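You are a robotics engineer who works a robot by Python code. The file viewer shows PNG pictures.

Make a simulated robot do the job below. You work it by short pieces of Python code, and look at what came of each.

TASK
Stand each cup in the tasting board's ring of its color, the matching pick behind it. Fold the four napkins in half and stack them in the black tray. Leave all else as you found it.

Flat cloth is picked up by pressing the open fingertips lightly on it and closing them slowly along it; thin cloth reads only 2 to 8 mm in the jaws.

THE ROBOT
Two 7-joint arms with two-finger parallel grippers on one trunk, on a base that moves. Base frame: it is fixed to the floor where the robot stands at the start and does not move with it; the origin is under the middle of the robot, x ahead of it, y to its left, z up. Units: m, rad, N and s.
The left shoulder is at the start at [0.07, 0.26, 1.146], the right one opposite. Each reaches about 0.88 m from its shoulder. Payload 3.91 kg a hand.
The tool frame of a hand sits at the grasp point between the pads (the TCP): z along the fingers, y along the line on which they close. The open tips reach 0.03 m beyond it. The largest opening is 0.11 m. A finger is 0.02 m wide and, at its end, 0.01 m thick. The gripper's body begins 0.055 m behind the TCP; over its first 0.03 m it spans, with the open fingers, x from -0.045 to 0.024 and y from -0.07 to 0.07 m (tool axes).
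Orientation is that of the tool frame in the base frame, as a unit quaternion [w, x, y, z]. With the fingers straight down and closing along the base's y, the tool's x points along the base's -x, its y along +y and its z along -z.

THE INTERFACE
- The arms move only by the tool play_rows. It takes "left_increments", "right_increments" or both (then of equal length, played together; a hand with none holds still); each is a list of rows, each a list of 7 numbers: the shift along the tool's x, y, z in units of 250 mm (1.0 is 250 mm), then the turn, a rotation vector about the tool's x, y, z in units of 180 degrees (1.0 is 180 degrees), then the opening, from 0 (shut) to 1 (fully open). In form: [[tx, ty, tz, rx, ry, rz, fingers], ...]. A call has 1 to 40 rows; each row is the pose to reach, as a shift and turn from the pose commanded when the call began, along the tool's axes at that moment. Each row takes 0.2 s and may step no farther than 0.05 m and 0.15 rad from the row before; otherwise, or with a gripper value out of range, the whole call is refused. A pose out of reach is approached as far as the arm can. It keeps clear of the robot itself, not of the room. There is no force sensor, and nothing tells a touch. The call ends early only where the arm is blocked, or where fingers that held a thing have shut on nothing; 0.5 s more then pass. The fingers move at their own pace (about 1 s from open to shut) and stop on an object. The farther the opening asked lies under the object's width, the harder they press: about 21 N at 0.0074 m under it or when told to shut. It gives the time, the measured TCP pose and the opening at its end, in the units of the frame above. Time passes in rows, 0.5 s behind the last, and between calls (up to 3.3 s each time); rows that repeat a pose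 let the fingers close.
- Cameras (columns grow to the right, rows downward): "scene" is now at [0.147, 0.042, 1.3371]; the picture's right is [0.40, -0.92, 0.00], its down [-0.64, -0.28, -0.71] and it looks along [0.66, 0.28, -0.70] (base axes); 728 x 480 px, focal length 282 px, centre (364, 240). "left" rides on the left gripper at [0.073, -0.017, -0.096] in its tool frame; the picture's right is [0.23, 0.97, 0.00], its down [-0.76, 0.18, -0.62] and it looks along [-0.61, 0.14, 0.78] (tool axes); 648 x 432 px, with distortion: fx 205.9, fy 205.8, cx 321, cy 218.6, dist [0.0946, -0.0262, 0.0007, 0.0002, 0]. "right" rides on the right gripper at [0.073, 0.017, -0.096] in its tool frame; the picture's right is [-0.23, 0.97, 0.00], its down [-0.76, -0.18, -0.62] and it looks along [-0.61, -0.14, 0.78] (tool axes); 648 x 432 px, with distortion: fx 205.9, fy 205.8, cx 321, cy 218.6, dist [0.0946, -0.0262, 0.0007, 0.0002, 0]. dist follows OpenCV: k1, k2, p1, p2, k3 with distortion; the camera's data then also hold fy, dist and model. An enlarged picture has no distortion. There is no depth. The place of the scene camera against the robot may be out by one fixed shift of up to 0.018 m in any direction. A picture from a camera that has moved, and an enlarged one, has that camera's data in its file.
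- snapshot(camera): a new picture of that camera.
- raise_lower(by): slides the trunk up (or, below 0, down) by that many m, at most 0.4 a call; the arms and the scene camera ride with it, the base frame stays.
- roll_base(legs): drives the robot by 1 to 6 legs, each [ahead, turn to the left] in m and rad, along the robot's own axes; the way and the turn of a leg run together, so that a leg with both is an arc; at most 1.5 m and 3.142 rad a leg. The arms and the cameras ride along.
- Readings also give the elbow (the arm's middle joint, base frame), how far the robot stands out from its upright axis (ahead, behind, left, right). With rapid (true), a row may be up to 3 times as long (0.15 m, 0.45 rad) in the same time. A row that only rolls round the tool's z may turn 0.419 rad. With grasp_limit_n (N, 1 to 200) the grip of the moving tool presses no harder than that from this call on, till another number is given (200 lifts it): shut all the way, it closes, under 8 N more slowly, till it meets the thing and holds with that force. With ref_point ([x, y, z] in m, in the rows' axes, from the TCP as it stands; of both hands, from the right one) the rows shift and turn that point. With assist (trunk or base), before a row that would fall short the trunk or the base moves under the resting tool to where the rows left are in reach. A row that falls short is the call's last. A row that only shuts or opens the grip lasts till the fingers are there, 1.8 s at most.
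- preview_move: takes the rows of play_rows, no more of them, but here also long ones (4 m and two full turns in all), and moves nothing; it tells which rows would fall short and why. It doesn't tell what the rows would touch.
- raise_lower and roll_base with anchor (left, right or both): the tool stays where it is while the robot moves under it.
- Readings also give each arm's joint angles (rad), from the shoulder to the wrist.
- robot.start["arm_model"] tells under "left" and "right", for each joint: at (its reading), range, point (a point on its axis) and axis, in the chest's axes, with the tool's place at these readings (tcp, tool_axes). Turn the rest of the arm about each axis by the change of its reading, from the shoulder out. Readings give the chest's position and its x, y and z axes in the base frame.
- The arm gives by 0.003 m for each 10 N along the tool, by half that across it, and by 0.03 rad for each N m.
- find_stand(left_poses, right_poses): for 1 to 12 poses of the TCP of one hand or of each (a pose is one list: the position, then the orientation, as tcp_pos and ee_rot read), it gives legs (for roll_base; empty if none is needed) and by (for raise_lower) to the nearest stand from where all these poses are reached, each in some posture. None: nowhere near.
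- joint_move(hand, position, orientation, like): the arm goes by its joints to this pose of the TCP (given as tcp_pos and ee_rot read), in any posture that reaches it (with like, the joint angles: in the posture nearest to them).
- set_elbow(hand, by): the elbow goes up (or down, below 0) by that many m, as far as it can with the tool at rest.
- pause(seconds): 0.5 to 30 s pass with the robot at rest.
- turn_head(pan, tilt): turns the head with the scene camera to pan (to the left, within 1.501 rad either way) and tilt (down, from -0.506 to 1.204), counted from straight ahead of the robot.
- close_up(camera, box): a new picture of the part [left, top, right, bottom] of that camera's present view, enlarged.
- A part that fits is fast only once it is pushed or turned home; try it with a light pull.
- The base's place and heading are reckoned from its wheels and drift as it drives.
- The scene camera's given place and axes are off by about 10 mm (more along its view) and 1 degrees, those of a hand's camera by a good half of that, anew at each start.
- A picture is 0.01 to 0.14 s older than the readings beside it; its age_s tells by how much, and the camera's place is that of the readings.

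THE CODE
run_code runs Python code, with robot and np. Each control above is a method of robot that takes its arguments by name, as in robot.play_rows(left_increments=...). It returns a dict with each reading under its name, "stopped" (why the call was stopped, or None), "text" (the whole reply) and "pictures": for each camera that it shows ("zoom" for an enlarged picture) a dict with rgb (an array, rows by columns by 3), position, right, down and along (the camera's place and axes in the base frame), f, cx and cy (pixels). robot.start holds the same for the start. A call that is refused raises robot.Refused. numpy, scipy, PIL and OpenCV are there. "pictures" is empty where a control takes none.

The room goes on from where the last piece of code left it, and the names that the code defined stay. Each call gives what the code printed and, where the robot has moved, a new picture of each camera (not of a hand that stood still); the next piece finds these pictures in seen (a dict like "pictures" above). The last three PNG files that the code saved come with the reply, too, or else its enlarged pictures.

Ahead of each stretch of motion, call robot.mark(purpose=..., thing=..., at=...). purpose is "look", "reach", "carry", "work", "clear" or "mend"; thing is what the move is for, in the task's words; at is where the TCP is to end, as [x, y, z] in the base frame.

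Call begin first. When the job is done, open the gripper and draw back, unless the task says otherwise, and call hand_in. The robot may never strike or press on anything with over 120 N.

Request:
begin()

```text
The code runs in /workdir/runs/start0.
t: 0.0
left_tcp_pos: [0.3222, 0.4668, 1.1293]
left_ee_rot: [0.0, 0.0, 1.0, 0.0]
left_opening: 0.11
left_joint angles: [0.098, 2.384, 0.084, 2.196, -1.154, 0.745, 2.354]
left_elbow: [0.074, 0.518, 1.425]
right_tcp_pos: [0.3127, 0.0461, 1.0945]
right_ee_rot: [0.0, 0.0, 1.0, 0.0]
right_opening: 0.11
right_joint angles: [2.44, -0.077, -1.684, 2.023, -0.953, 0.679, -2.442]
right_elbow: [0.314, -0.2, 1.43]
trunk travel left (down, up): [-0.656, 0.284]
robot x, y, heading: [-0.0007, 0.0027, 0.002]
stands out: [0.39, 0.28, 0.6, 0.32]
chest position: [0.0001, 0.0003, 1.1459]
chest axes: [[1.0, 0.0, -0.0001], [0.0, 1.0, -0.0002], [0.0001, 0.0002, 1.0]]
head pan, tilt: [0.407, 0.775]
at 0 s; pictures: scene, right, left
```

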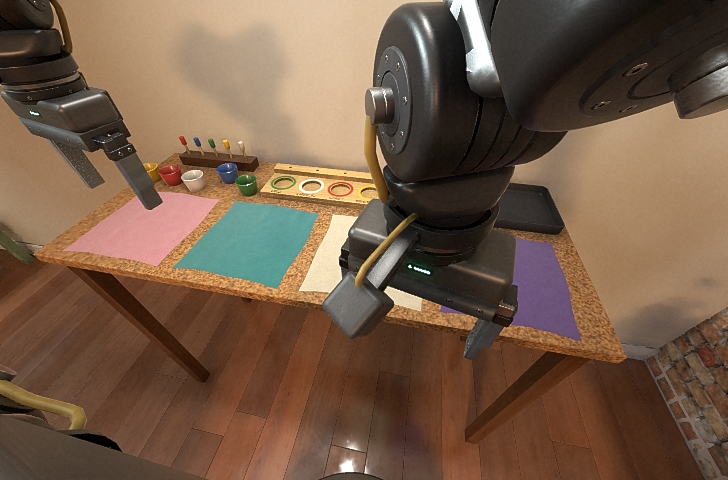

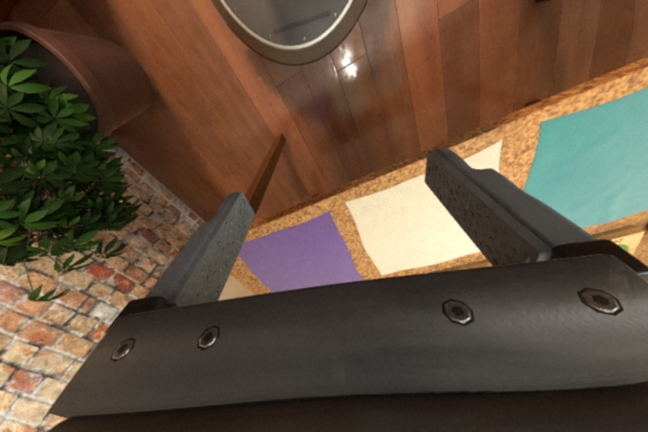

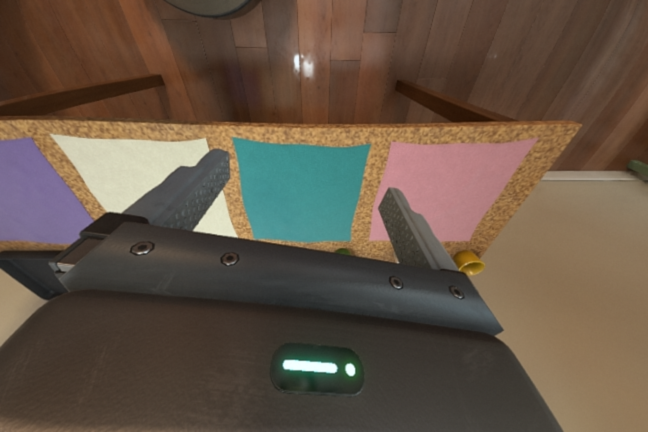

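```python
import json
print(robot.start.keys())
print(robot.start['text'] if 'text' in robot.start else '')
print(json.dumps(robot.start['arm_model'],default=lambda o: np.asarray(o).tolist()))
print([m for m in dir(robot) if not m.startswith('_')])
for k,v in robot.start['pictures'].items():
    print(k,{a:b for a,b in v.items() if a!='rgb'})
r=robot.close_up(camera='scene',box=[130,120,280,220])
r=robot.close_up(camera='scene',box=[250,140,400,240])
r=robot.close_up(camera='scene',box=[440,160,640,370])
```

```text
dict_keys(['stopped', 'text', 't', 'left_tcp_pos', 'left_ee_rot', 'left_opening', 'left_joint angles', 'left_elbow', 'right_tcp_pos', 'right_ee_rot', 'right_opening', 'right_joint angles', 'right_elbow', 'trunk travel left (down, up)', 'robot x, y, heading', 'stands out', 'chest position', 'chest axes', 'head pan, tilt', 'pictures', 'arm_model'])
t: 0.0
left_tcp_pos: [0.3222, 0.4668, 1.1293]
left_ee_rot: [0.0, 0.0, 1.0, 0.0]
left_opening: 0.11
left_joint angles: [0.098, 2.384, 0.084, 2.196, -1.154, 0.745, 2.354]
left_elbow: [0.074, 0.518, 1.425]
right_tcp_pos: [0.3127, 0.0461, 1.0945]
right_ee_rot: [0.0, 0.0, 1.0, 0.0]
right_opening: 0.11
right_joint angles: [2.44, -0.077, -1.684, 2.023, -0.953, 0.679, -2.442]
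right_elbow: [0.314, -0.2, 1.43]
trunk travel left (down, up): [-0.656, 0.284]
robot x, y, heading: [-0.0007, 0.0027, 0.002]
stands out: [0.39, 0.28, 0.6, 0.32]
chest position: [0.0001, 0.0003, 1.1459]
chest axes: [[1.0, 0.0, -0.0001], [0.0, 1.0, -0.0002], [0.0001, 0.0002, 1.0]]
head pan, tilt: [0.407, 0.775]
{"left": {"at": [0.09756, 2.38499, 0.08447, 2.1958, -1.15401, 0.74473, 2.35497], "range": [[-1.15192, 2.96706], [-0.40143, 2.56563], [-2.56563, 2.56563], [0.03491, 2.51327], [-1.46608, 1.46608], [-2.00713, 2.00713], [-3.00197, 3.00197]], "point": [[0.0699, 0.1875, 0.0001], [0.0699, 0.2599, 0.0001], [0.0618, 0.3378, 0.0823], [0.0736, 0.5177, 0.2788], [0.2849, 0.4291, 0.2307], [0.322, 0.4663, 0.1737], [0.322, 0.4663, 0.1187]], "axis": [[0.0, -1.0, -0.0002], [0.9952, 0.0, 0.0975], [0.0709, -0.6863, -0.7238], [0.1507, 0.7247, -0.6724], [-0.5194, -0.5207, -0.6776], [-0.7081, 0.7061, 0.0002], [0.0004, 0.0001, 1.0]], "slides": [false, false, false, false, false, false, false], "tcp": [0.322, 0.4663, -0.0163], "tool_axes": [[-1.0, -0.0002, 0.0004], [-0.0002, 1.0, -0.0001], [-0.0004, -0.0001, -1.0]]}, "right": {"at": [2.44049, -0.07767, -1.68442, 2.02249, -0.95208, 0.67911, -2.44102], "range": [[-1.15192, 2.96706], [-0.40143, 2.56563], [-2.56563, 2.56563], [0.03491, 2.51327], [-1.46608, 1.46608], [-2.00713, 2.00713], [-3.00197, 3.00197]], "point": [[0.0699, -0.1881, 0.0], [0.0699, -0.2604, 0.0], [0.1429, -0.2516, 0.0865], [0.3143, -0.2004, 0.2843], [0.2754, 0.0141, 0.199], [0.3125, 0.0456, 0.1387], [0.3125, 0.0456, 0.0837]], "axis": [[0.0, -1.0, -0.0002], [0.7642, 0.0001, -0.6449], [0.643, 0.0774, 0.762], [-0.765, 0.1129, 0.6341], [0.5946, 0.502, 0.628], [-0.6452, 0.764, 0.0002], [-0.0002, 0.0001, -1.0]], "slides": [false, false, false, false, false, false, false], "tcp": [0.3125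, 0.0456, -0.0513], "tool_axes": [[-1.0, -0.0008, 0.0002], [-0.0008, 1.0, 0.0001], [-0.0002, 0.0001, -1.0]]}}
['Refused', 'start']
scene {'position': array([0.147 , 0.042 , 1.3371]), 'right': array([ 3.959e-01, -9.183e-01,  2.000e-04]), 'down': array([-0.643 , -0.2773, -0.7139]), 'along': array([ 0.6556,  0.2825, -0.7002]), 'f': 282.0, 'cx': 364.0, 'cy': 240.0, 'age_s': 0.022}
right {'position': array([0.2403, 0.0616, 1.1901]), 'right': array([2.270e-01, 9.739e-01, 4.000e-04]), 'down': array([ 0.7617, -0.1778,  0.623 ]), 'along': array([ 0.6069, -0.1411, -0.7822]), 'f': 205.9, 'cx': 321.0, 'cy': 218.6, 'fy': 205.8, 'dist': array([ 0.0946, -0.0262,  0.0007,  0.0002,  0.    ]), 'model': 'radial', 'age_s': 0.037}
left {'position': array([0.2502, 0.4492, 1.2251]), 'right': array([-2.272e-01,  9.739e-01,  5.000e-04]), 'down': array([0.7618, 0.1774, 0.6231]), 'along': array([ 0.6067,  0.1419, -0.7822]), 'f': 205.9, 'cx': 321.0, 'cy': 218.6, 'fy': 205.8, 'dist': array([ 0.0946, -0.0262,  0.0007,  0.0002,  0.    ]), 'model': 'radial', 'age_s': 0.023}
at 0 s; pictures: 002_zoom.png, 003_zoom.png, 004_zoom.png
```

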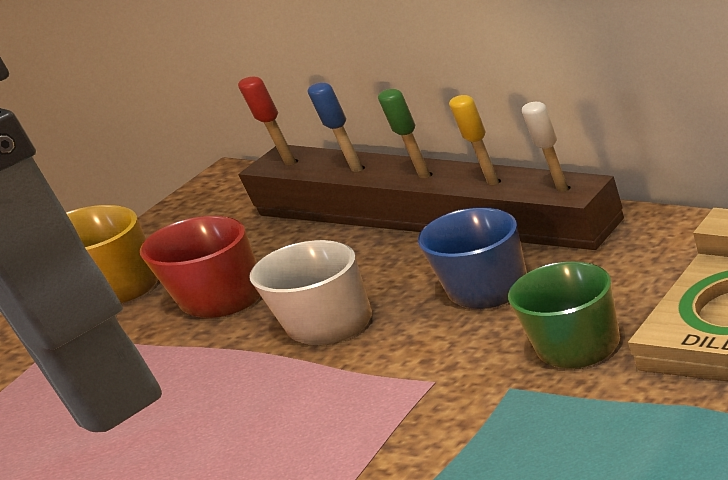

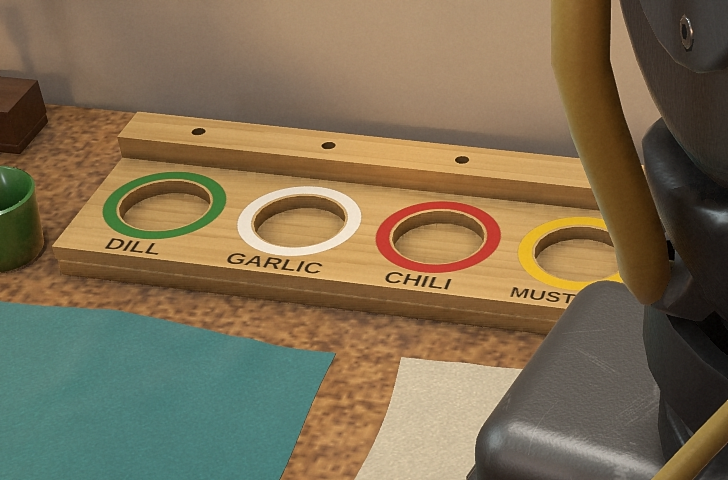

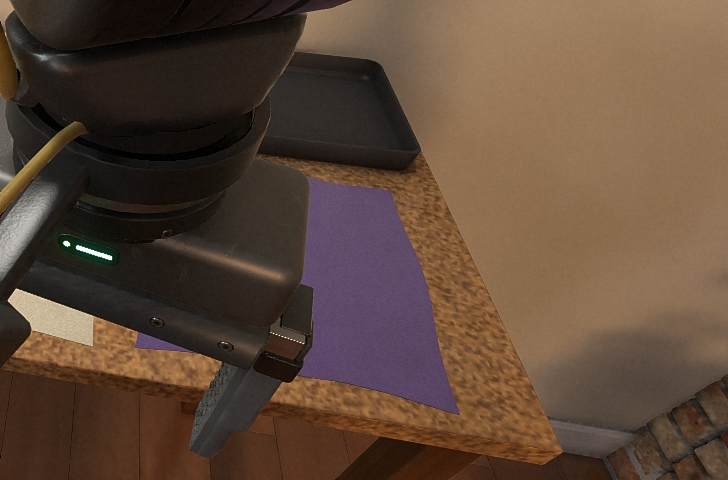

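```python
import cv2
from PIL import Image
from scipy.spatial.transform import Rotation as Rot
np.set_printoptions(precision=4,suppress=True,linewidth=160)
def ray(p,u,v):
    if 'dist' in p and p.get('dist') is not None:
        K=np.array([[p['f'],0,p['cx']],[0,p.get('fy',p['f']),p['cy']],[0,0,1.]])
        xy=cv2.undistortPointsIter(np.array([[[u,v]]],float),K,np.array(p['dist'],float),None,None,(cv2.TERM_CRITERIA_COUNT|cv2.TERM_CRITERIA_EPS,100,1e-9))[0,0]
    else:
        xy=[(u-p['cx'])/p['f'],(v-p['cy'])/p.get('fy',p['f'])]
    d=xy[0]*np.array(p['right'])+xy[1]*np.array(p['down'])+np.array(p['along'])
    return np.array(p['position']),d/np.linalg.norm(d)
def onz(p,u,v,z):
    o,d=ray(p,u,v); return o+d*(z-o[2])/d[2]
def proj(p,X):
    X=np.atleast_2d(X)-np.array(p['position'])
    c=np.stack([X@p['right'],X@p['down'],X@p['along']],1)
    x=c[:,0]/c[:,2]; y=c[:,1]/c[:,2]
    if p.get('dist') is not None:
        k1,k2,p1,p2,k3=p['dist']; r2=x*x+y*y; k=1+k1*r2+k2*r2**2+k3*r2**3
        x,y=x*k+2*p1*x*y+p2*(r2+2*x*x), y*k+p1*(r2+2*y*y)+2*p2*x*y
    return np.stack([x*p['f']+p['cx'],y*p.get('fy',p['f'])+p['cy']],1).squeeze()
def tri(obs):
    A=np.zeros((3,3));b=np.zeros(3);L=[]
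    for p,u,v in obs:
        o,d=ray(p,u,v);M=np.eye(3)-np.outer(d,d);A+=M;b+=M@o;L.append((o,M))
    X=np.linalg.solve(A,b)
    return X,[float(np.linalg.norm(M@(X-o))) for o,M in L]
def crop(p,box,s,name):
    im=Image.fromarray(p['rgb']).crop(box); im=im.resize((im.width*s,im.height*s),Image.BICUBIC); im.save(name)
S0=robot.start['pictures']
sc,lf,rt=S0['scene'],S0['left'],S0['right']
for n,o in {'teal near L':[(sc,175,266),(lf,371,144)],'teal near R':[(sc,278,288),(lf,232,137),(rt,541,122)],
 'pink near L':[(sc,64,249),(lf,537,139)],'pink near R':[(sc,158,265),(lf,391,143)],'table near L':[(sc,35,255),(lf,581,124)],
 'teal far R':[(sc,319,213),(lf,252,238)],'cream near L':[(sc,299,290),(lf,206,139),(rt,502,140)],'cream near R':[(sc,421,310),(lf,51,134),(rt,346,202)]}.items():
    print(n,*tri(o))
```

```text
teal near L [0.3429 0.554  0.8875] [0.0015817815200608303, 0.0015817815200608071]
teal near R [0.3896 0.3336 0.8727] [0.00197307292089754, 0.0010895413309010644, 0.0008888159489517759]
pink near L [0.2779 0.7702 0.914 ] [0.006345298805267287, 0.006345298805267353]
pink near R [0.331  0.5825 0.8928] [0.003892146926446813, 0.003892146926446904]
table near L [0.2483 0.8265 0.9008] [0.00825127694194242, 0.008251276941942446]
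teal far R [0.6153 0.3701 0.8793] [0.0038582771838057634, 0.0038582771838060474]
cream near L [0.4036 0.2929 0.8713] [0.002599552891839946, 0.0013225207745286521, 0.0012798630304792676]
cream near R [0.4605 0.0577 0.8643] [0.0026568325235601523, 0.00080182164828507, 0.0034205614320869464]
at 0 s; pictures: none, as the robot has not moved
```

```python
Z=0.87
for n,(u,v) in {'table NL':(35,255),'table NR':(625,358),'table FL':(176,153),
 'pink NL':(64,249),'pink NR':(158,265),'pink FR':(219,199),'teal NL':(175,266),'teal NR':(278,288),'teal FR':(319,213),'teal FL':(235,201),'cream NL':(299,290),'cream NR':(421,310),'cream FL':(333,214),'purple NL':(440,311),'purple NR':(581,341),'purple FR':(553,244),'tray NR':(560,233),'tray FR':(546,190),
 'board NL':(262,196),'green cup':(248,192),'blue':(228,180),'white':(195,188),'red':(172,183),'yellow':(152,180),'rack NL':(183,165),'rack NR':(253,171)}.items():
    print(n,onz(sc,u,v,Z))
for n,(u,v) in {'table NL':(581,124),'pink NL':(537,139),'pink NR':(391,143),'pink FR':(369,240),'pink FL':(471,240),'teal NL':(371,144),'teal NR':(232,137),'teal FR':(252,238),'teal FL':(350,241),'cream NL':(206,139),'cream NR':(51,134),'purple NL':(28,139)}.items():
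    print('L',n,onz(lf,u,v,Z))
for n,(u,v) in {'teal NR':(541,122),'cream NL':(502,140),'cream NR':(346,202),'cream FR':(381,274),'purple NL':(330,212),'purple NR':(242,243)}.items():
    print('R',n,onz(rt,u,v,Z))
Image.fromarray(sc['rgb']).resize((1456,960),Image.BICUBIC).save('a.png')
```

```text
table NL [0.2479 0.8891 0.87  ]
table NR [ 0.4992 -0.2776  0.87  ]
table FL [0.7211 0.9957 0.87  ]
pink NL [0.2852 0.8497 0.87  ]
pink NR [0.3362 0.6101 0.87  ]
pink FR [0.5742 0.6645 0.87  ]
teal NL [0.3488 0.5739 0.87  ]
teal NR [0.3888 0.3349 0.87  ]
teal FR [0.6304 0.3788 0.87  ]
teal FL [0.5845 0.6173 0.87  ]
cream NL [0.4014 0.2934 0.87  ]
cream NR [0.4537 0.0569 0.87  ]
cream FL [0.6413 0.3432 0.87  ]
purple NL [0.4657 0.0235 0.87  ]
purple NR [ 0.5038 -0.2138  0.87  ]
purple FR [ 0.7467 -0.1796  0.87  ]
tray NR [ 0.7951 -0.1968  0.87  ]
tray FR [ 0.9819 -0.1706  0.87  ]
board NL [0.633  0.5639 0.87  ]
green cup [0.633  0.6129 0.87  ]
blue [0.6593 0.7101 0.87  ]
white [0.588  0.7681 0.87  ]
red [0.5805 0.8516 0.87  ]
yellow [0.5684 0.9208 0.87  ]
rack NL [0.6709 0.9073 0.87  ]
rack NR [0.731  0.6746 0.87  ]
L table NL [0.2563 0.8568 0.87  ]
L pink NL [0.2886 0.8127 0.87  ]
L pink NR [0.3408 0.5912 0.87  ]
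L pink FR [0.5633 0.6401 0.87  ]
L pink FL [0.5085 0.864  0.87  ]
L teal NL [0.3494 0.5593 0.87  ]
L teal NR [0.3919 0.3324 0.87  ]
L teal FR [0.6194 0.3686 0.87  ]
L teal FL [0.5769 0.5972 0.87  ]
L cream NL [0.4056 0.2918 0.87  ]
L cream NR [0.4563 0.0646 0.87  ]
L purple NL [0.4734 0.0255 0.87  ]
R teal NR [0.3919 0.3362 0.87  ]
R cream NL [0.4057 0.294  0.87  ]
R cream NR [0.4607 0.0582 0.87  ]
R cream FR [0.694  0.1091 0.87  ]
R purple NL [0.4767 0.0246 0.87  ]
R purple NR [ 0.5155 -0.1776  0.87  ]
at 0 s; pictures: a.png
```

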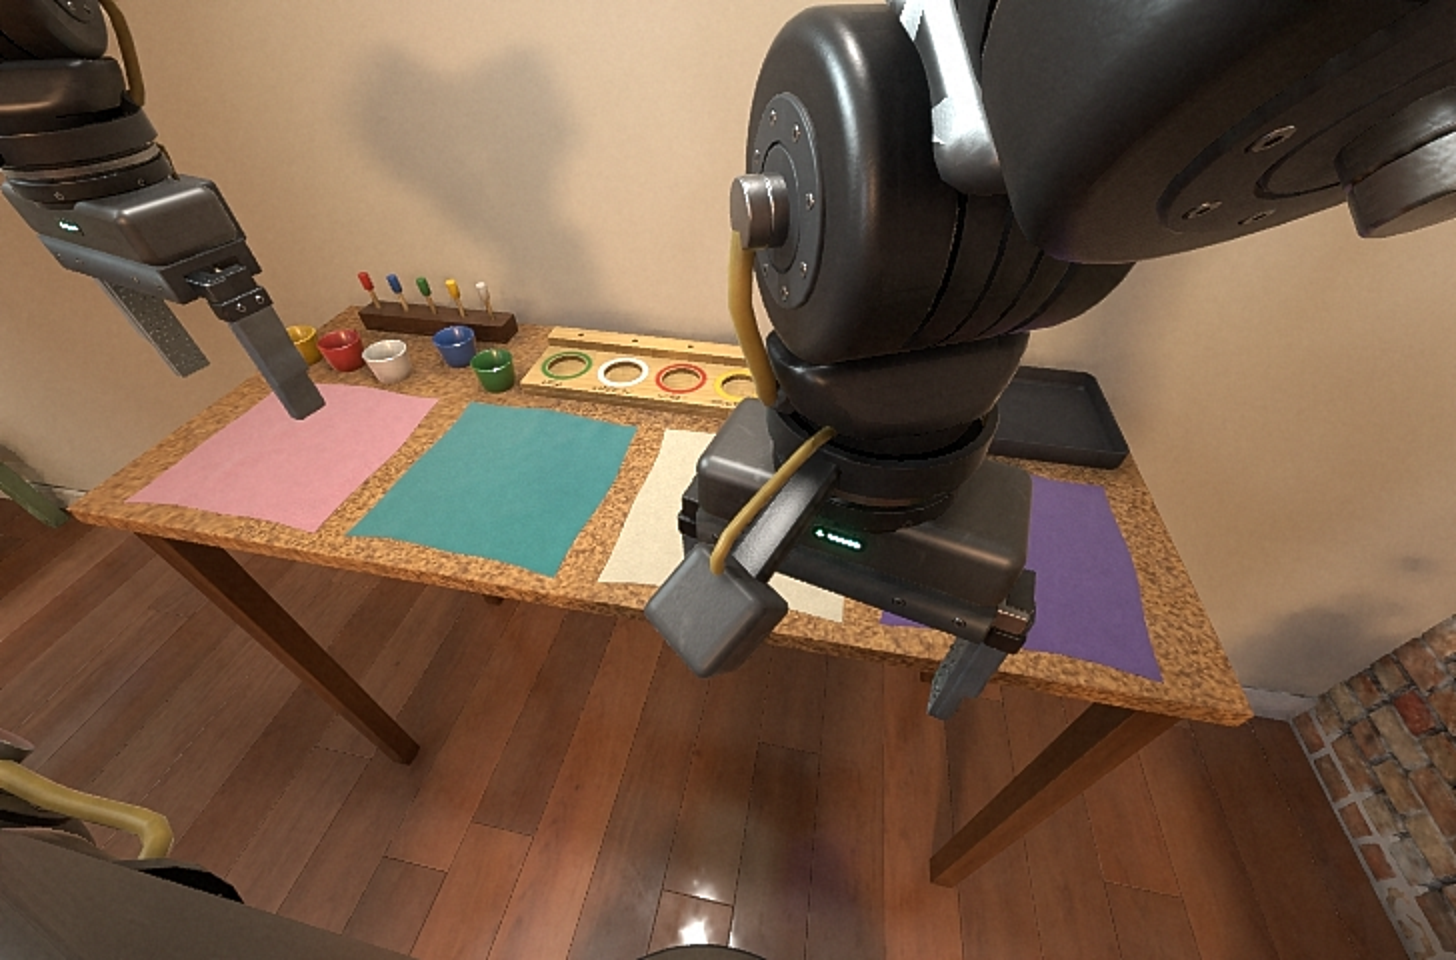

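```python
AM=robot.start['arm_model']
def fk_chest(side,q,pts=False):
    m=AM[side]; R=np.eye(3); t=np.zeros(3); P=[];A=[]
    for i in range(7):
        a=np.array(m['axis'][i],float);a/=np.linalg.norm(a); p=np.array(m['point'][i])
        P.append(R@p+t);A.append(R@a)
        Ri=Rot.from_rotvec(a*(q[i]-m['at'][i])).as_matrix()
        t=R@(p-Ri@p)+t; R=R@Ri
    T=R@np.array(m['tcp'])+t; RR=R@np.array(m['tool_axes']).T
    return (T,RR,np.array(P),np.array(A)) if pts else (T,RR)
for s in ('left','right'):
    T,RR,P,A=fk_chest(s,[0,0,0,0.035,0,0,0],True); print(s,T);print(RR);print(P);print(A)
for z in (0.1,0.2,0.3):
    print(z,[onz(rt,u,v,z) for u,v in [(215,2),(250,48),(295,64),(340,45),(367,2)]])
    print(z,[onz(lf,u,v,z) for u,v in [(163,1),(210,19),(260,3)]])
r=robot.close_up(camera='right',box=[150,0,450,200])
r=robot.close_up(camera='left',box=[400,150,648,320])
```

```text
left [ 0.0874  0.2601 -0.8787]
[[-0.9994 -0.0001  0.0351]
 [-0.0001  1.      0.0002]
 [-0.0351  0.0002 -0.9994]]
[[ 0.0699  0.1875  0.0001]
 [ 0.0699  0.2599  0.0001]
 [ 0.0699  0.26   -0.1134]
 [ 0.1009  0.26   -0.3783]
 [ 0.078   0.26   -0.6113]
 [ 0.0807  0.2601 -0.6888]
 [ 0.0826  0.2601 -0.7437]]
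[[ 0.     -1.     -0.0002]
 [ 1.      0.      0.0001]
 [-0.0001 -0.0002  1.    ]
 [ 0.0001 -1.     -0.0002]
 [ 0.9994  0.0001  0.0351]
 [ 0.0001 -1.     -0.0002]
 [-0.0351 -0.0002  0.9994]]
right [ 0.0876 -0.2603 -0.8787]
[[-0.9994 -0.0001  0.0352]
 [-0.0001  1.      0.0002]
 [-0.0352  0.0002 -0.9994]]
[[ 0.0699 -0.1881  0.    ]
 [ 0.0699 -0.2604 -0.    ]
 [ 0.0699 -0.2604 -0.1136]
 [ 0.101  -0.2604 -0.3784]
 [ 0.0782 -0.2602 -0.6114]
 [ 0.0809 -0.2603 -0.6889]
 [ 0.0828 -0.2603 -0.7438]]
[[ 0.     -1.     -0.0002]
 [-1.     -0.     -0.0002]
 [ 0.0002  0.0002 -1.    ]
 [-0.     -1.     -0.0002]
 [-0.9994 -0.     -0.0352]
 [-0.     -1.     -0.0002]
 [ 0.0352  0.0002 -0.9994]]
0.1 [array([ 0.0455, -0.2778,  0.1   ]), array([ 0.1829, -0.2125,  0.1   ]), array([ 0.2668, -0.0543,  0.1   ]), array([0.2525, 0.1358, 0.1   ]), array([0.1646, 0.2472, 0.1   ])]
0.1 [array([ 0.268 , -0.1354,  0.1   ]), array([0.2754, 0.0235, 0.1   ]), array([0.1875, 0.2051, 0.1   ])]
0.2 [array([ 0.0634, -0.2466,  0.2   ]), array([ 0.1882, -0.1873,  0.2   ]), array([ 0.2644, -0.0437,  0.2   ]), array([0.2514, 0.129 , 0.2   ]), array([0.1716, 0.2302, 0.2   ])]
0.2 [array([ 0.2664, -0.0834,  0.2   ]), array([0.2732, 0.0614, 0.2   ]), array([0.1931, 0.2268, 0.2   ])]
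0.3 [array([ 0.0812, -0.2155,  0.3   ]), array([ 0.1934, -0.1622,  0.3   ]), array([ 0.262 , -0.0331,  0.3   ]), array([0.2502, 0.1222, 0.3   ]), array([0.1785, 0.2132, 0.3   ])]
0.3 [array([ 0.2648, -0.0314,  0.3   ]), array([0.2709, 0.0992, 0.3   ]), array([0.1986, 0.2485, 0.3   ])]
at 0 s; pictures: 005_zoom.png, 006_zoom.png
```

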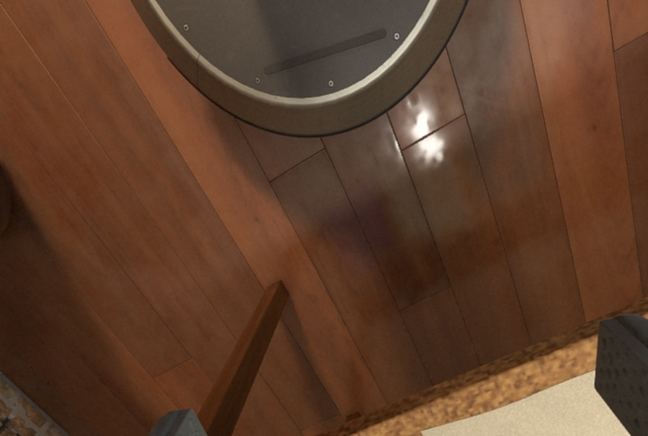

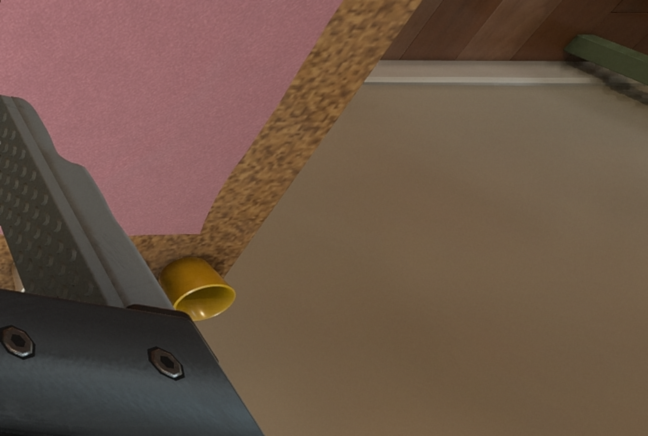

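```python
th=np.radians(12.3)
def T2(X,th=th):
    c,s=np.cos(th),np.sin(th); X=np.array(X); return np.array([c*X[0]+s*X[1],-s*X[0]+c*X[1],X[2]])
for n,p,u,v,z in [('wall L',lf,545,172,0),('wall L',lf,620,173,0),('wall R',sc,628,357,0),('wall R corner',sc,644,361,0),('brick',sc,705,478,0),('leg L',sc,204,381,0),('leg R',sc,470,442,0),('legL',lf,398,84,0),('legR',lf,160,80,0),('legR',rt,283,136,0),('table FL',sc,176,153,Z),('table far',sc,266,163,Z),('table FR',sc,548,196,Z),('tNL',lf,581,124,Z),('tN',lf,300,121,Z),('tN',lf,10,119,Z),('tN',rt,640,61,Z),('tN',rt,400,167,Z),('tN',rt,250,230,Z)]:
    print(n,T2(onz(p,u,v,z)))
print(robot.find_stand(left_poses=[[0.70,0.90,0.95,0,0,1,0],[0.85,0.25,0.95,0,0,1,0]]))
```

```text
wall L [0.9333 1.7558 0.    ]
wall L [0.937  2.1965 0.    ]
wall R [ 0.9506 -1.1152  0.    ]
wall R corner [ 0.944  -1.1804  0.    ]
brick [ 0.5138 -1.1848  0.    ]
leg L [0.467  0.8018 0.    ]
leg R [ 0.4619 -0.3529  0.    ]
legL [ 0.4721  0.7629 -0.    ]
legR [ 0.4842 -0.3765 -0.    ]
legR [ 0.4862 -0.3364  0.    ]
table FL [0.9166 0.8193 0.87  ]
table far [0.9123 0.4849 0.87  ]
table FR [ 0.8927 -0.3737  0.87  ]
tNL [0.4329 0.7825 0.87  ]
tN [0.4264 0.3539 0.87  ]
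tN [ 0.4377 -0.0799  0.87  ]
tN [0.4243 0.3435 0.87  ]
tN [0.4363 0.0624 0.87  ]
tN [ 0.4426 -0.245   0.87  ]
{'stopped': None, 'text': 'legs: [[0.0, 0.644], [0.375, 0.0], [0.0, -0.644]]\nby: 0.0', 'legs': [[0.0, 0.644], [0.375, 0.0], [0.0, -0.644]], 'by': 0.0, 'pictures': {}}
at 0 s; pictures: scene
```

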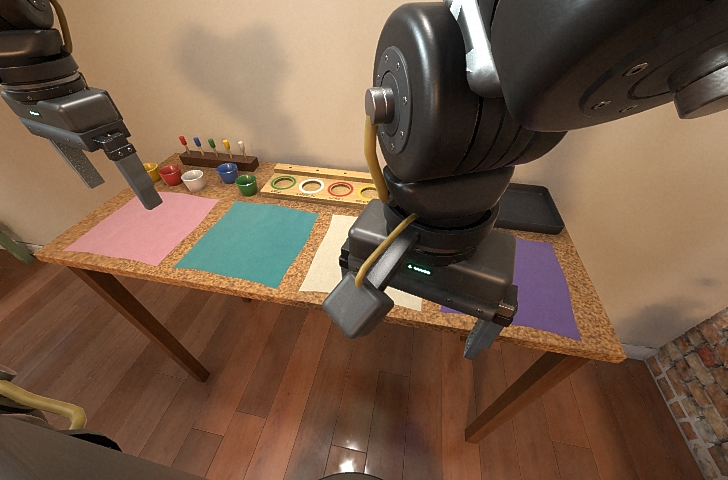

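```python
from scipy.optimize import least_squares
RNG=np.array(AM['left']['range'])
D0=np.diag([-1.,1,-1])
def Rz(a): return Rot.from_euler('z',a).as_matrix()
def Ry(a): return Rot.from_euler('y',a).as_matrix()
def Rx(a): return Rot.from_euler('x',a).as_matrix()
def ori(yaw=0,tilt=0,roll=0):
    # degrees; tilt>0: fingers point ahead; yaw: azimuth of lean ; roll about the tool axis (ccw from above)
    return Rz(np.radians(yaw))@Ry(-np.radians(tilt))@Rz(np.radians(roll))@D0
def ik(side,p,R,q0,w=0.002):
    def f(q):
        T,RR=fk_chest(side,q)
        return np.r_[T-p,0.3*Rot.from_matrix(RR@R.T).as_rotvec(),w*(q-q0)]
    r=least_squares(f,np.clip(q0,RNG[:,0]+0.06,RNG[:,1]-0.06),bounds=(RNG[:,0]+0.05,RNG[:,1]-0.05),max_nfev=60)
    return r.x,np.linalg.norm(r.fun[:6])
qL=np.array(AM['left']['at']);qR=np.array(AM['right']['at'])
for ub,vb in [(0.19,0.2)]:
  for dz in (0,0.1):
    for n,P in {'yellow':(0.75,0.76,0.91),'redpick':(0.86,0.72,0.97),'redpick up':(0.86,0.72,1.02),'ring5':(0.80,0.10,0.93),'hole5':(0.87,0.10,0.97),'ring1':(0.8,0.38,0.92)}.items():
        p=np.array(P)-[ub,vb,1.146+dz]
        out=[]
        for tilt in (0,15,30,45):
            best=min((ik('left',p,ori(0,tilt),q0) for q0 in (qL,np.array([1,0.8,-0.5,1,0,-0.5,0]))),key=lambda a:a[1])
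            out.append(round(best[1],3))
        print(dz,n,out,best[0])
```

```text
0 yellow [np.float64(0.0), np.float64(0.0), np.float64(0.0), np.float64(0.0)] [-0.7125  1.9439  0.1572  1.8088 -0.2301 -0.2052  1.9969]
0 redpick [np.float64(0.0), np.float64(0.0), np.float64(0.0), np.float64(0.0)] [-0.8889  2.2681  0.3245  1.5541 -0.2449 -0.05    2.2615]
0 redpick up [np.float64(0.0), np.float64(0.0), np.float64(0.0), np.float64(0.0)] [-0.7759  2.281   0.3202  1.5572 -0.3275  0.0193  2.2767]
0 ring5 [np.float64(0.084), np.float64(0.027), np.float64(0.0), np.float64(0.0)] [ 0.9389 -0.1863 -1.1024  1.4837  0.3519 -1.728   0.7625]
0 hole5 [np.float64(0.099), np.float64(0.056), np.float64(0.02), np.float64(0.0)] [ 1.0215 -0.2935 -0.8968  1.2152  0.3745 -1.5911  0.556 ]
0 ring1 [np.float64(0.1), np.float64(0.058), np.float64(0.007), np.float64(0.0)] [ 0.5673  0.1841 -0.501   2.0124  0.3179 -1.7412  0.2151]
0.1 yellow [np.float64(0.016), np.float64(0.0), np.float64(0.0), np.float64(0.0)] [ 0.3436  1.237  -0.4906  1.6535 -0.633  -0.3677  1.4748]
0.1 redpick [np.float64(0.0), np.float64(0.0), np.float64(0.0), np.float64(0.0)] [ 0.718   0.8722 -0.2986  1.3622 -1.0415 -0.604   1.2792]
0.1 redpick up [np.float64(0.0), np.float64(0.0), np.float64(0.0), np.float64(0.0)] [-1.0164  2.268   0.3336  1.5283 -0.1545 -0.1054  2.2483]
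0.1 ring5 [np.float64(0.054), np.float64(0.019), np.float64(0.0), np.float64(0.0)] [ 0.814  -0.1758 -1.2189  1.342   0.551  -1.5075  0.6743]
0.1 hole5 [np.float64(0.088), np.float64(0.028), np.float64(0.0), np.float64(0.0)] [ 0.8778 -0.2965 -0.9539  1.1018  0.4967 -1.3748  0.493 ]
0.1 ring1 [np.float64(0.042), np.float64(0.0), np.float64(0.0), np.float64(0.0)] [ 0.3924  0.1897 -0.4943  1.8904  0.2434 -1.4536  0.2841]
at 0 s; pictures: none, as the robot has not moved
```

```python
rng=np.random.default_rng(0)
def ikj(side,p,R,q0,it=60):
    q=np.clip(np.array(q0,float),RNG[:,0]+0.05,RNG[:,1]-0.05)
    for k in range(it):
        T,RR,P,A=fk_chest(side,q,True)
        e=np.r_[p-T,0.3*Rot.from_matrix(R@RR.T).as_rotvec()]
        if np.linalg.norm(e)<2e-4: break
        J=np.r_[np.cross(A,T-P).T,0.3*A.T]
        for _ in range(3):
            dq=J.T@np.linalg.solve(J@J.T+1e-3*np.eye(6),e)
            bad=((q+dq*0.1<RNG[:,0]+0.05)&(dq<0))|((q+dq*0.1>RNG[:,1]-0.05)&(dq>0))
            if not bad.any(): break
            J=J*(~bad)
        m=np.abs(dq).max()
        if m>0.3: dq*=0.3/m
        q=np.clip(q+dq,RNG[:,0]+0.05,RNG[:,1]-0.05)
    return q,np.linalg.norm(e)
def sols(side,p,R,n=12):
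    out=[]
    for i in range(n):
        q,e=ikj(side,p,R,RNG[:,0]+rng.random(7)*(RNG[:,1]-RNG[:,0]),40)
        if e<1e-3: out.append((np.minimum(q-RNG[:,0],RNG[:,1]-q).min(),q,fk_chest(side,q,True)[2][3]))
    return sorted(out,key=lambda a:-a[0])
import time;t0=time.time()
ub,vb=0.19,0.2
for dz in (0,0.15):
    for n,P in {'yellow':(0.75,0.76,0.91),'redpick':(0.86,0.72,0.97),'ring1':(0.8,0.38,0.92),'ring5':(0.80,0.10,0.93),'hole5':(0.87,0.10,0.97)}.items():
        p=np.array(P)-[ub,vb,1.146+dz]
        for tilt in (0,25,45):
            s=sols('left',p,ori(0,tilt),10)
            print(dz,n,tilt,len(s),*( (round(s[0][0],2),s[0][1].round(2),s[0][2].round(2)) if s else ()))
print(time.time()-t0)
```

```text
0 yellow 0 4 0.06 [ 1.74  0.19  1.82  1.07  1.41  0.28 -2.83] [0.43 0.36 0.06]
0 yellow 25 7 0.33 [-0.82  2.12  0.31  1.64 -0.58  0.11  2.14] [0.24 0.58 0.12]
0 yellow 45 6 0.48 [ 1.86  1.42 -2.08  1.79 -0.58 -0.26  1.82] [0.15 0.63 0.01]
0 redpick 0 1 0.09 [ 1.53  0.31 -0.12  0.12  1.07 -1.73 -1.37] [0.43 0.37 0.01]
0 redpick 25 6 0.35 [ 1.86  0.89 -1.91  1.16 -1.12  0.09  1.87] [0.32 0.54 0.07]
0 redpick 45 8 0.3 [ 0.88  0.13  0.57  1.54  0.42 -1.71 -1.  ] [ 0.37  0.33 -0.22]
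0 ring1 0 2 0.29 [ 1.9   0.25 -2.12  1.36 -1.18  0.4   2.67] [0.43 0.33 0.1 ]
0 ring1 25 1 0.05 [ 1.65  0.46 -1.62  1.73 -1.41 -0.35  2.82] [0.42 0.4  0.03]
0 ring1 45 5 0.23 [ 0.72  0.32 -0.84  1.99  0.89 -1.78 -0.01] [ 0.33  0.36 -0.26]
0 ring5 0 0
0 ring5 25 3 0.06 [ 1.68 -0.3  -1.66  1.   -1.41 -0.26  2.86] [0.42 0.12 0.04]
0 ring5 45 4 0.22 [ 0.93 -0.19 -1.08  1.49  0.27 -1.73  0.82] [ 0.37  0.16 -0.21]
0 hole5 0 0
0 hole5 25 0
0 hole5 45 3 0.13 [ 1.02 -0.27 -0.84  1.24  0.07 -1.6   0.81] [ 0.39  0.14 -0.17]
0.15 yellow 0 2 0.37 [ 1.57  0.83 -2.19  1.   -1.03  0.32  1.83] [ 0.34  0.52 -0.02]
0.15 yellow 25 6 0.3 [ 0.6   1.02 -0.47  1.33 -1.17 -0.47  1.42] [ 0.21  0.57 -0.16]
0.15 yellow 45 8 0.91 [ 0.26  1.14 -0.44  1.56 -0.56 -0.36  1.33] [ 0.14  0.6  -0.16]
0.15 redpick 0 2 0.05 [ 1.31  0.49 -0.04  0.09 -0.82 -1.36  0.34] [ 0.4   0.44 -0.06]
0.15 redpick 25 5 0.4 [ 0.77  0.2   0.5   1.21  0.2  -1.6  -0.73] [ 0.35  0.35 -0.24]
0.15 redpick 45 4 0.7 [ 1.43  1.07 -1.87  1.39 -0.39 -0.23  1.82] [ 0.28  0.58 -0.04]
0.15 ring1 0 1 0.06 [ 1.39  0.27 -1.61  1.07 -1.41 -0.11  2.37] [ 0.44  0.33 -0.07]
0.15 ring1 25 3 0.15 [ 1.18  0.45 -1.36  1.54 -1.31 -0.71  2.48] [ 0.4   0.4  -0.13]
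0.15 ring1 45 3 0.7 [ 0.42  0.33 -0.59  1.8  -0.2  -1.31  0.85] [ 0.24  0.37 -0.32]
0.15 ring5 0 0
0.15 ring5 25 6 0.12 [ 1.21 -0.28 -1.31  0.8  -1.25 -0.85  2.4 ] [ 0.41  0.13 -0.12]
0.15 ring5 45 5 0.27 [ 0.8  -0.14 -1.24  1.28  0.18 -1.41  1.06] [ 0.34  0.18 -0.25]
0.15 hole5 0 0
0.15 hole5 25 4 0.05 [ 1.04 -0.35 -0.65  0.7  -0.56 -1.35  1.26] [ 0.38  0.11 -0.16]
0.15 hole5 45 3 0.21 [ 1.01 -0.19 -1.12  1.02 -0.41 -1.26  1.51] [ 0.39  0.16 -0.18]
2.6206395626068115
at 0 s; pictures: none, as the robot has not moved
```

```python
def best_margin(side,p,R,seeds,n=3):
    b=(-1,None)
    for q0 in list(seeds)+[RNG[:,0]+rng.random(7)*(RNG[:,1]-RNG[:,0]) for _ in range(n)]:
        q,e=ikj(side,p,R,q0,30)
        if e<1e-3:
            m=np.minimum(q-RNG[:,0],RNG[:,1]-q).min()
            if m>b[0]: b=(m,q)
    return b
seeds=[np.array(a) for a in ([0.6,1.0,-0.5,1.3,-1,-0.5,1.4],[0.77,0.2,0.3,1.2,0.2,-1.6,-0.5],[1.4,0.8,-1.8,1.4,-0.8,-0.2,1.9],[0.8,0,-1,1.3,0,-1.4,1])]
TG={'yellow':(0.75,0.76,0.90),'green':(0.75,0.46,0.90),'redpick':(0.86,0.72,0.96),'redup':(0.86,0.72,1.02),'ring1':(0.8,0.38,0.92),'ring5':(0.80,0.08,0.92),'hole5':(0.87,0.08,0.97)}
for ub,vb,hd in [(0.19,0.2,-25),(0.19,0.15,-20),(0.19,0.1,-15),(0.19,0.1,-25),(0.19,0.15,-35)]:
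  for dz in (0.05,0.15):
    o=[]
    for n,P in TG.items():
        p=Rz(-np.radians(hd))@(np.array(P)-[ub,vb,1.146+dz])
        m,q=best_margin('left',p,ori(-hd,22),seeds)
        o.append(round(float(m),2))
    print(ub,vb,hd,dz,o)
```

```text
0.19 0.2 -25 0.05 [0.56, 0.08, 0.52, 0.23, -1.0, 0.06, -1.0]
0.19 0.2 -25 0.15 [0.78, 0.33, 0.75, 0.66, 0.17, 0.2, 0.21]
0.19 0.15 -20 0.05 [0.66, 0.29, 0.27, 0.05, 0.11, -1.0, -1.0]
0.19 0.15 -20 0.15 [0.86, 0.47, 0.62, 0.39, 0.3, 0.21, 0.22]
0.19 0.1 -15 0.05 [0.8, 0.28, 0.35, 0.11, 0.17, -1.0, 0.08]
0.19 0.1 -15 0.15 [0.72, 0.57, 0.62, 0.42, 0.44, 0.23, 0.23]
0.19 0.1 -25 0.05 [0.63, 0.32, 0.54, 0.35, 0.15, 0.05, -1.0]
0.19 0.1 -25 0.15 [0.83, 0.48, 0.67, 0.67, 0.46, 0.16, 0.14]
0.19 0.15 -35 0.05 [0.53, 0.19, 0.54, 0.47, 0.07, -1.0, -1.0]
0.19 0.15 -35 0.15 [0.66, 0.36, 0.71, 0.6, 0.32, 0.11, 0.09]
at 0 s; pictures: none, as the robot has not moved
```

```python
ST={k:v for k,v in robot.start.items()}
OPEN={'left':0.11,'right':0.11}
LOG=[]
def upd(r):
    for k,v in r.items():
        if k not in('pictures',): ST[k]=v
    if r.get('stopped'): print('STOPPED:',r['stopped'])
    return r
def q2R(q): return Rot.from_quat([q[1],q[2],q[3],q[0]]).as_matrix()
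def R2q(R):
    q=Rot.from_matrix(R).as_quat(); return [float(q[3]),float(q[0]),float(q[1]),float(q[2])]
def pose(side): return np.array(ST[side+'_tcp_pos'],float),q2R(ST[side+'_ee_rot'])
def W(p=None,R=None,o=None,v=0.22,t=0): return dict(p=p,R=R,o=o,v=v,t=t)
def plan(paths,smooth=0.5,start=None):
    n=len(next(iter(paths.values()))); K={}; dur=np.zeros(n)
    for s,ws in paths.items():
        p0,R0=start[s] if start and s in start else pose(s); p,R,o=p0,R0,OPEN[s]; k=[np.r_[0,0,0,0,0,0,o]]
        for i,w in enumerate(ws):
            p2=p if w['p'] is None else np.array(w['p'],float); R2=R if w['R'] is None else w['R']; o2=o if w['o'] is None else w['o']
            k.append(np.r_[R0.T@(p2-p0),Rot.from_matrix(R0.T@R2).as_rotvec(),o2])
            dur[i]=max(dur[i],np.linalg.norm(p2-p)/w['v'],np.linalg.norm(k[-1][3:6]-k[-2][3:6])/0.66,w['t'],0.02)
            p,R,o=p2,R2,o2
        K[s]=np.array(k)
    T=np.r_[0,np.cumsum(dur)]; N=int(np.ceil((T[-1]+smooth)/0.2-0.3)); N=max(N,1)
    tt=np.arange(1,N+1)/N*(T[-1]+smooth); u=np.linspace(0,smooth,21); h=np.hanning(23)[1:-1]; h/=h.sum()
    out={}
    for s,k in K.items():
        rows=np.array([[ (np.interp(t-u,T,k[:,j])*h).sum() for j in range(7)] for t in tt]); rows[-1]=k[-1]
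        last=OPEN[s]
        for i in range(N):
            if abs(rows[i,6]-last)<0.0032 or (i<N-1 and 1e-9<abs(rows[i,6]-k[-1][6])<0.0032): rows[i,6]=last
            last=rows[i,6]
        rows[:,:3]/=0.25; rows[:,3:6]/=np.pi; rows[:,6]=np.clip(rows[:,6]/0.11,0,1)
        out[s+'_increments']=rows.round(6).tolist()
    return out
def go(left=None,right=None,smooth=0.5,preview=False,start=None,**kw):
    paths={s:w for s,w in (('left',left),('right',right)) if w}
    a=plan(paths,smooth,start)
    if preview:
        r=robot.preview_move(**a); print(len(next(iter(a.values()))),'rows:',r['text']); return r
    r=upd(robot.play_rows(**a,**kw))
    for s in paths:
        OPEN[s]=a[s+'_increments'][-1][6]*0.11
        print(s,'tcp',ST[s+'_tcp_pos'],'open',ST[s+'_opening'],'q',ST[s+'_joint angles'],'elbow',ST[s+'_elbow'])
    return r
robot.mark(purpose='reach',thing='cups (working height)',at=[0.322,0.467,1.31])
r=upd(robot.raise_lower(by=0.18)); print(r['text'])
tgt=[0.22,-0.36,1.12]
go(right=[W(tgt,ori(0,10))],preview=True)
```

```text
t: 2.8
left_tcp_pos: [0.3227, 0.4673, 1.3086]
left_ee_rot: [-0.001, 0.0, 1.0, -0.001]
left_opening: 0.11
left_joint angles: [0.096, 2.386, 0.084, 2.194, -1.154, 0.745, 2.353]
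left_elbow: [0.074, 0.518, 1.604]
right_tcp_pos: [0.313, 0.0465, 1.2741]
right_ee_rot: [0.0, 0.0, 1.0, -0.001]
right_opening: 0.11
right_joint angles: [2.442, -0.079, -1.686, 2.021, -0.949, 0.681, -2.442]
right_elbow: [0.314, -0.2, 1.61]
trunk travel left (down, up): [-0.836, 0.104]
robot x, y, heading: [-0.0007, 0.0027, 0.002]
stands out: [0.39, 0.28, 0.6, 0.32]
chest position: [0.0003, 0.0004, 1.3256]
chest axes: [[1.0, 0.0, -0.0003], [0.0, 1.0, -0.0003], [0.0003, 0.0003, 1.0]]
head pan, tilt: [0.407, 0.775]
13 rows: right hand would fall short: row 5, 6, 7, 8, 9, 10, 11, 12, 13 (row 5: joint 4 at its end (1 is at the shoulder); short by 0.017 m and 0.0 rad; the last pose is in reach with the trunk moved by -0.3 m; with assist the robot looks for a place from which the rows are in reach)
at 3 s; pictures: scene, right, left
```

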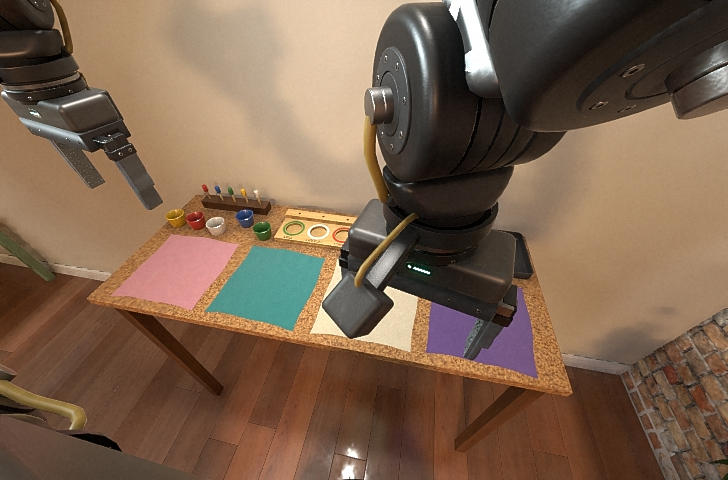

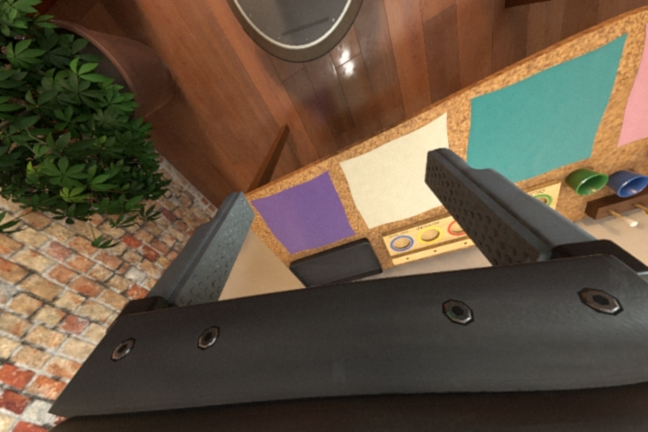

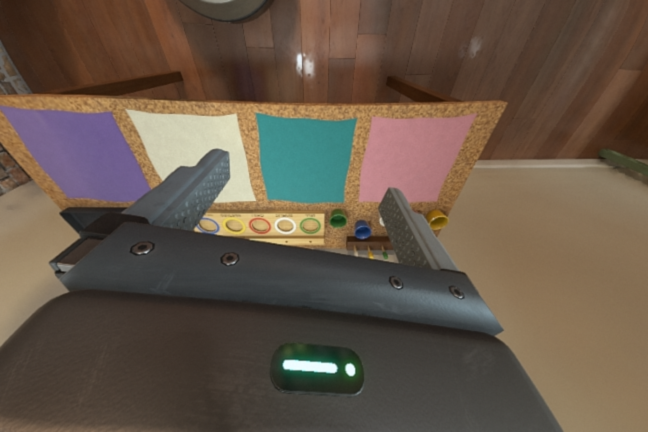

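```python
S1=dict(seen)
Zs={}
Zs['l1a']=robot.close_up(camera='left',box=[170,170,350,290])['pictures']['zoom']
Zs['l1b']=robot.close_up(camera='left',box=[300,170,480,290])['pictures']['zoom']
Zs['r1a']=robot.close_up(camera='right',box=[280,190,490,330])['pictures']['zoom']
for p in ([0.33,-0.40,1.08],[0.30,-0.42,1.08],[0.36,-0.36,1.10]):
    q,e=ikj('right',np.array(p)-ST['chest position'],ori(0,15),[0,0.5,-0.3,1.7,0,-1.4,0.3]); print(q,e,fk_chest('right',q,True)[2][3])
print({a:b for a,b in Zs['l1a'].items() if a!='rgb'})
```

```text
[ 0.0753  0.9585 -0.6709  2.4633  1.4161 -1.9329 -0.3951] 0.11110015097377586 [ 0.1118 -0.559  -0.2308]
[-0.1179  0.9145 -0.4183  2.4633  1.4161 -1.9571 -0.5519] 0.11603948139010982 [ 0.0698 -0.5525 -0.2426]
[ 0.4195  0.9748 -1.0433  2.4633  1.4161 -1.9571 -0.1854] 0.1157461605392978 [ 0.1798 -0.5585 -0.2079]
{'position': array([0.2508, 0.4497, 1.4043]), 'right': array([-0.227 ,  0.9738,  0.0001]), 'down': array([0.7622, 0.1776, 0.6225]), 'along': array([ 0.6062,  0.1415, -0.7826]), 'f': 755.9, 'cx': 537.3, 'cy': 177.2, 'age_s': 0.043}
at 3 s; pictures: 012_zoom.png, 013_zoom.png, 014_zoom.png
```

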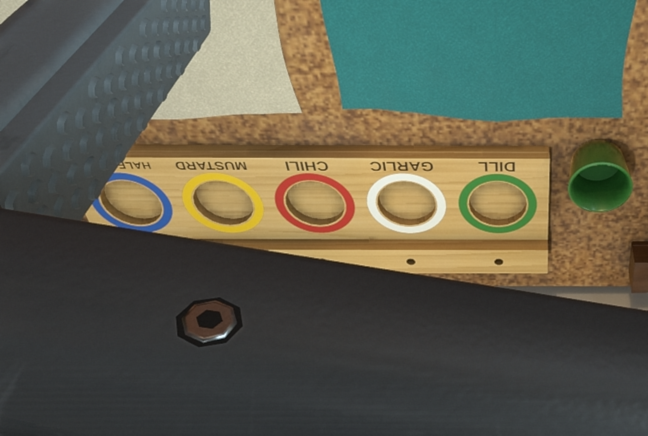

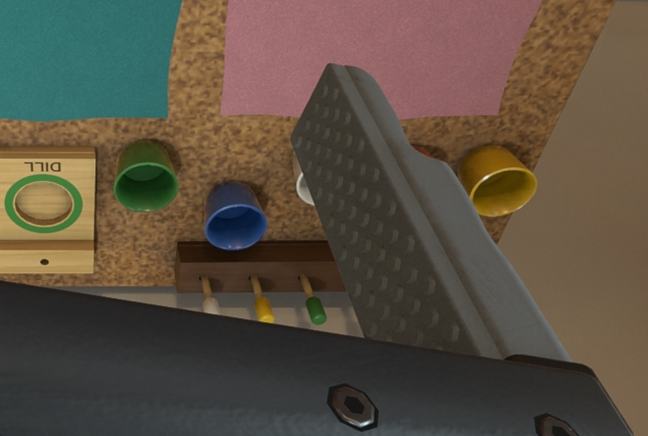

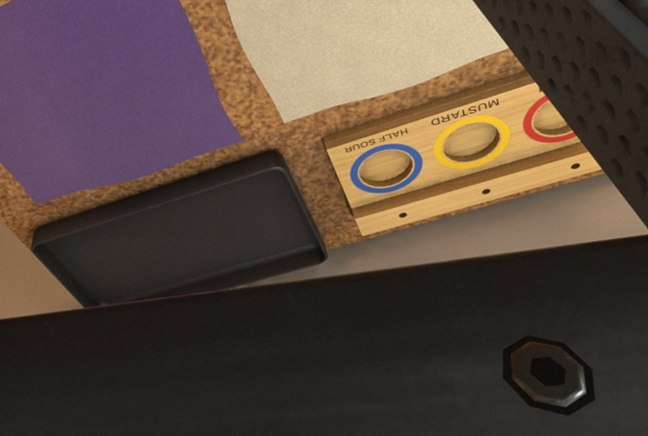

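```python
for zc in (1.326,1.42):
  for P,tl in [((0.30,-0.11,0.90),0),((0.42,-0.11,0.90),0),((0.55,-0.11,0.90),0),((0.42,-0.11,1.04),0),((0.36,-0.48,1.04),10)]:
    s=sols('right',np.array(P)-[0,0,zc],ori(0,tl),30)
    print(zc,P,len(s))
    for a in s[:3]: print('    ',round(a[0],2),a[1].round(2),a[2].round(2))
go(right=[W([0.42,-0.2,1.2],ori(0,5)),W([0.40,-0.50,1.08],ori(0,10))],preview=True)
```

```text
1.326 (0.3, -0.11, 0.9) 3
     0.09 [ 1.3   0.18 -1.97  2.22 -1.38 -0.48 -2.66] [ 0.43 -0.3  -0.11]
     0.05 [ 1.27  0.19 -1.93  2.22 -1.41 -0.48 -2.67] [ 0.43 -0.3  -0.12]
     0.05 [ 1.66 -0.12 -2.52  2.23 -0.69 -0.44 -2.62] [ 0.44 -0.2   0.01]
1.326 (0.42, -0.11, 0.9) 4
     0.05 [ 1.72  0.   -2.52  1.91 -0.62 -0.12 -2.95] [ 0.45 -0.24  0.03]
     0.05 [ 1.71  0.01 -2.5   1.9  -0.64 -0.13 -2.95] [ 0.45 -0.25  0.03]
     0.05 [ 1.71  0.01 -2.5   1.9  -0.64 -0.13 -2.95] [ 0.45 -0.25  0.03]
1.326 (0.55, -0.11, 0.9) 12
     0.28 [ 1.42  0.17 -1.91  1.3  -1.18 -0.05  2.72] [ 0.44 -0.3  -0.07]
     0.28 [ 1.42  0.17 -1.93  1.31 -1.17 -0.04  2.73] [ 0.44 -0.3  -0.07]
     0.19 [ 1.35  0.19 -1.78  1.28 -1.27 -0.13  2.66] [ 0.44 -0.3  -0.09]
1.326 (0.42, -0.11, 1.04) 1
     0.09 [ 1.72  0.27 -1.86  2.09 -1.29  0.   -2.91] [ 0.44 -0.33  0.05]
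1.326 (0.36, -0.48, 1.04) 14
     0.25 [ 1.98  0.14  2.13  2.27  0.96 -0.17  2.43] [ 0.42 -0.34  0.13]
     0.25 [ 2.02  0.17  2.18  2.27  0.89 -0.17  2.42] [ 0.41 -0.35  0.14]
     0.25 [ 2.05  0.19  2.21  2.27  0.84 -0.17  2.42] [ 0.4  -0.35  0.15]
1.42 (0.3, -0.11, 0.9) 9
     0.17 [-0.04  0.2  -0.81  1.99  0.41 -1.84  0.42] [ 0.08 -0.31 -0.38]
     0.17 [-0.04  0.2  -0.82  1.99  0.43 -1.84  0.42] [ 0.08 -0.31 -0.38]
     0.16 [ 0.03  0.25 -0.96  1.98  0.66 -1.85  0.33] [ 0.1  -0.33 -0.37]
1.42 (0.42, -0.11, 0.9) 10
     0.2 [ 0.1  -0.05 -0.38  1.7  -0.05 -1.81  0.43] [ 0.14 -0.23 -0.37]
     0.19 [ 0.15  0.02 -0.57  1.69  0.39 -1.82  0.18] [ 0.15 -0.25 -0.37]
     0.17 [ 0.1  -0.19 -0.09  1.66 -0.72 -1.84  0.82] [ 0.14 -0.19 -0.37]
1.42 (0.55, -0.11, 0.9) 13
     0.39 [ 1.22  0.1  -1.92  1.02 -1.07 -0.11  2.52] [ 0.42 -0.27 -0.14]
     0.37 [ 1.29  0.08 -2.09  1.06 -0.97 -0.    2.63] [ 0.43 -0.26 -0.12]
     0.33 [ 1.17  0.12 -1.78  0.99 -1.14 -0.19  2.45] [ 0.42 -0.27 -0.15]
1.42 (0.42, -0.11, 1.04) 1
     0.05 [ 1.85 -0.01 -2.52  2.   -0.6  -0.07 -2.89] [ 0.44 -0.24  0.08]
1.42 (0.36, -0.48, 1.04) 13
     0.36 [ 1.67  0.14  2.2   2.12  1.06 -0.37  2.53] [ 0.44 -0.34  0.02]
     0.17 [-0.98  2.24 -0.12  2.14 -0.22 -0.31  2.32] [ 0.28 -0.56  0.1 ]
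     0.13 [ 1.85  1.35 -2.44  2.13 -0.88 -0.35  2.21] [ 0.18 -0.63  0.01]
16 rows: right hand would fall short: row 9, 10, 11, 12, 13, 14, 15, 16 (row 9: joint 7 at its end (1 is at the shoulder); short by 0.044 m and 0.017 rad; another posture of the arm reaches the last pose; with assist the robot looks for a place from which the rows are in reach)
at 3 s; pictures: scene
```

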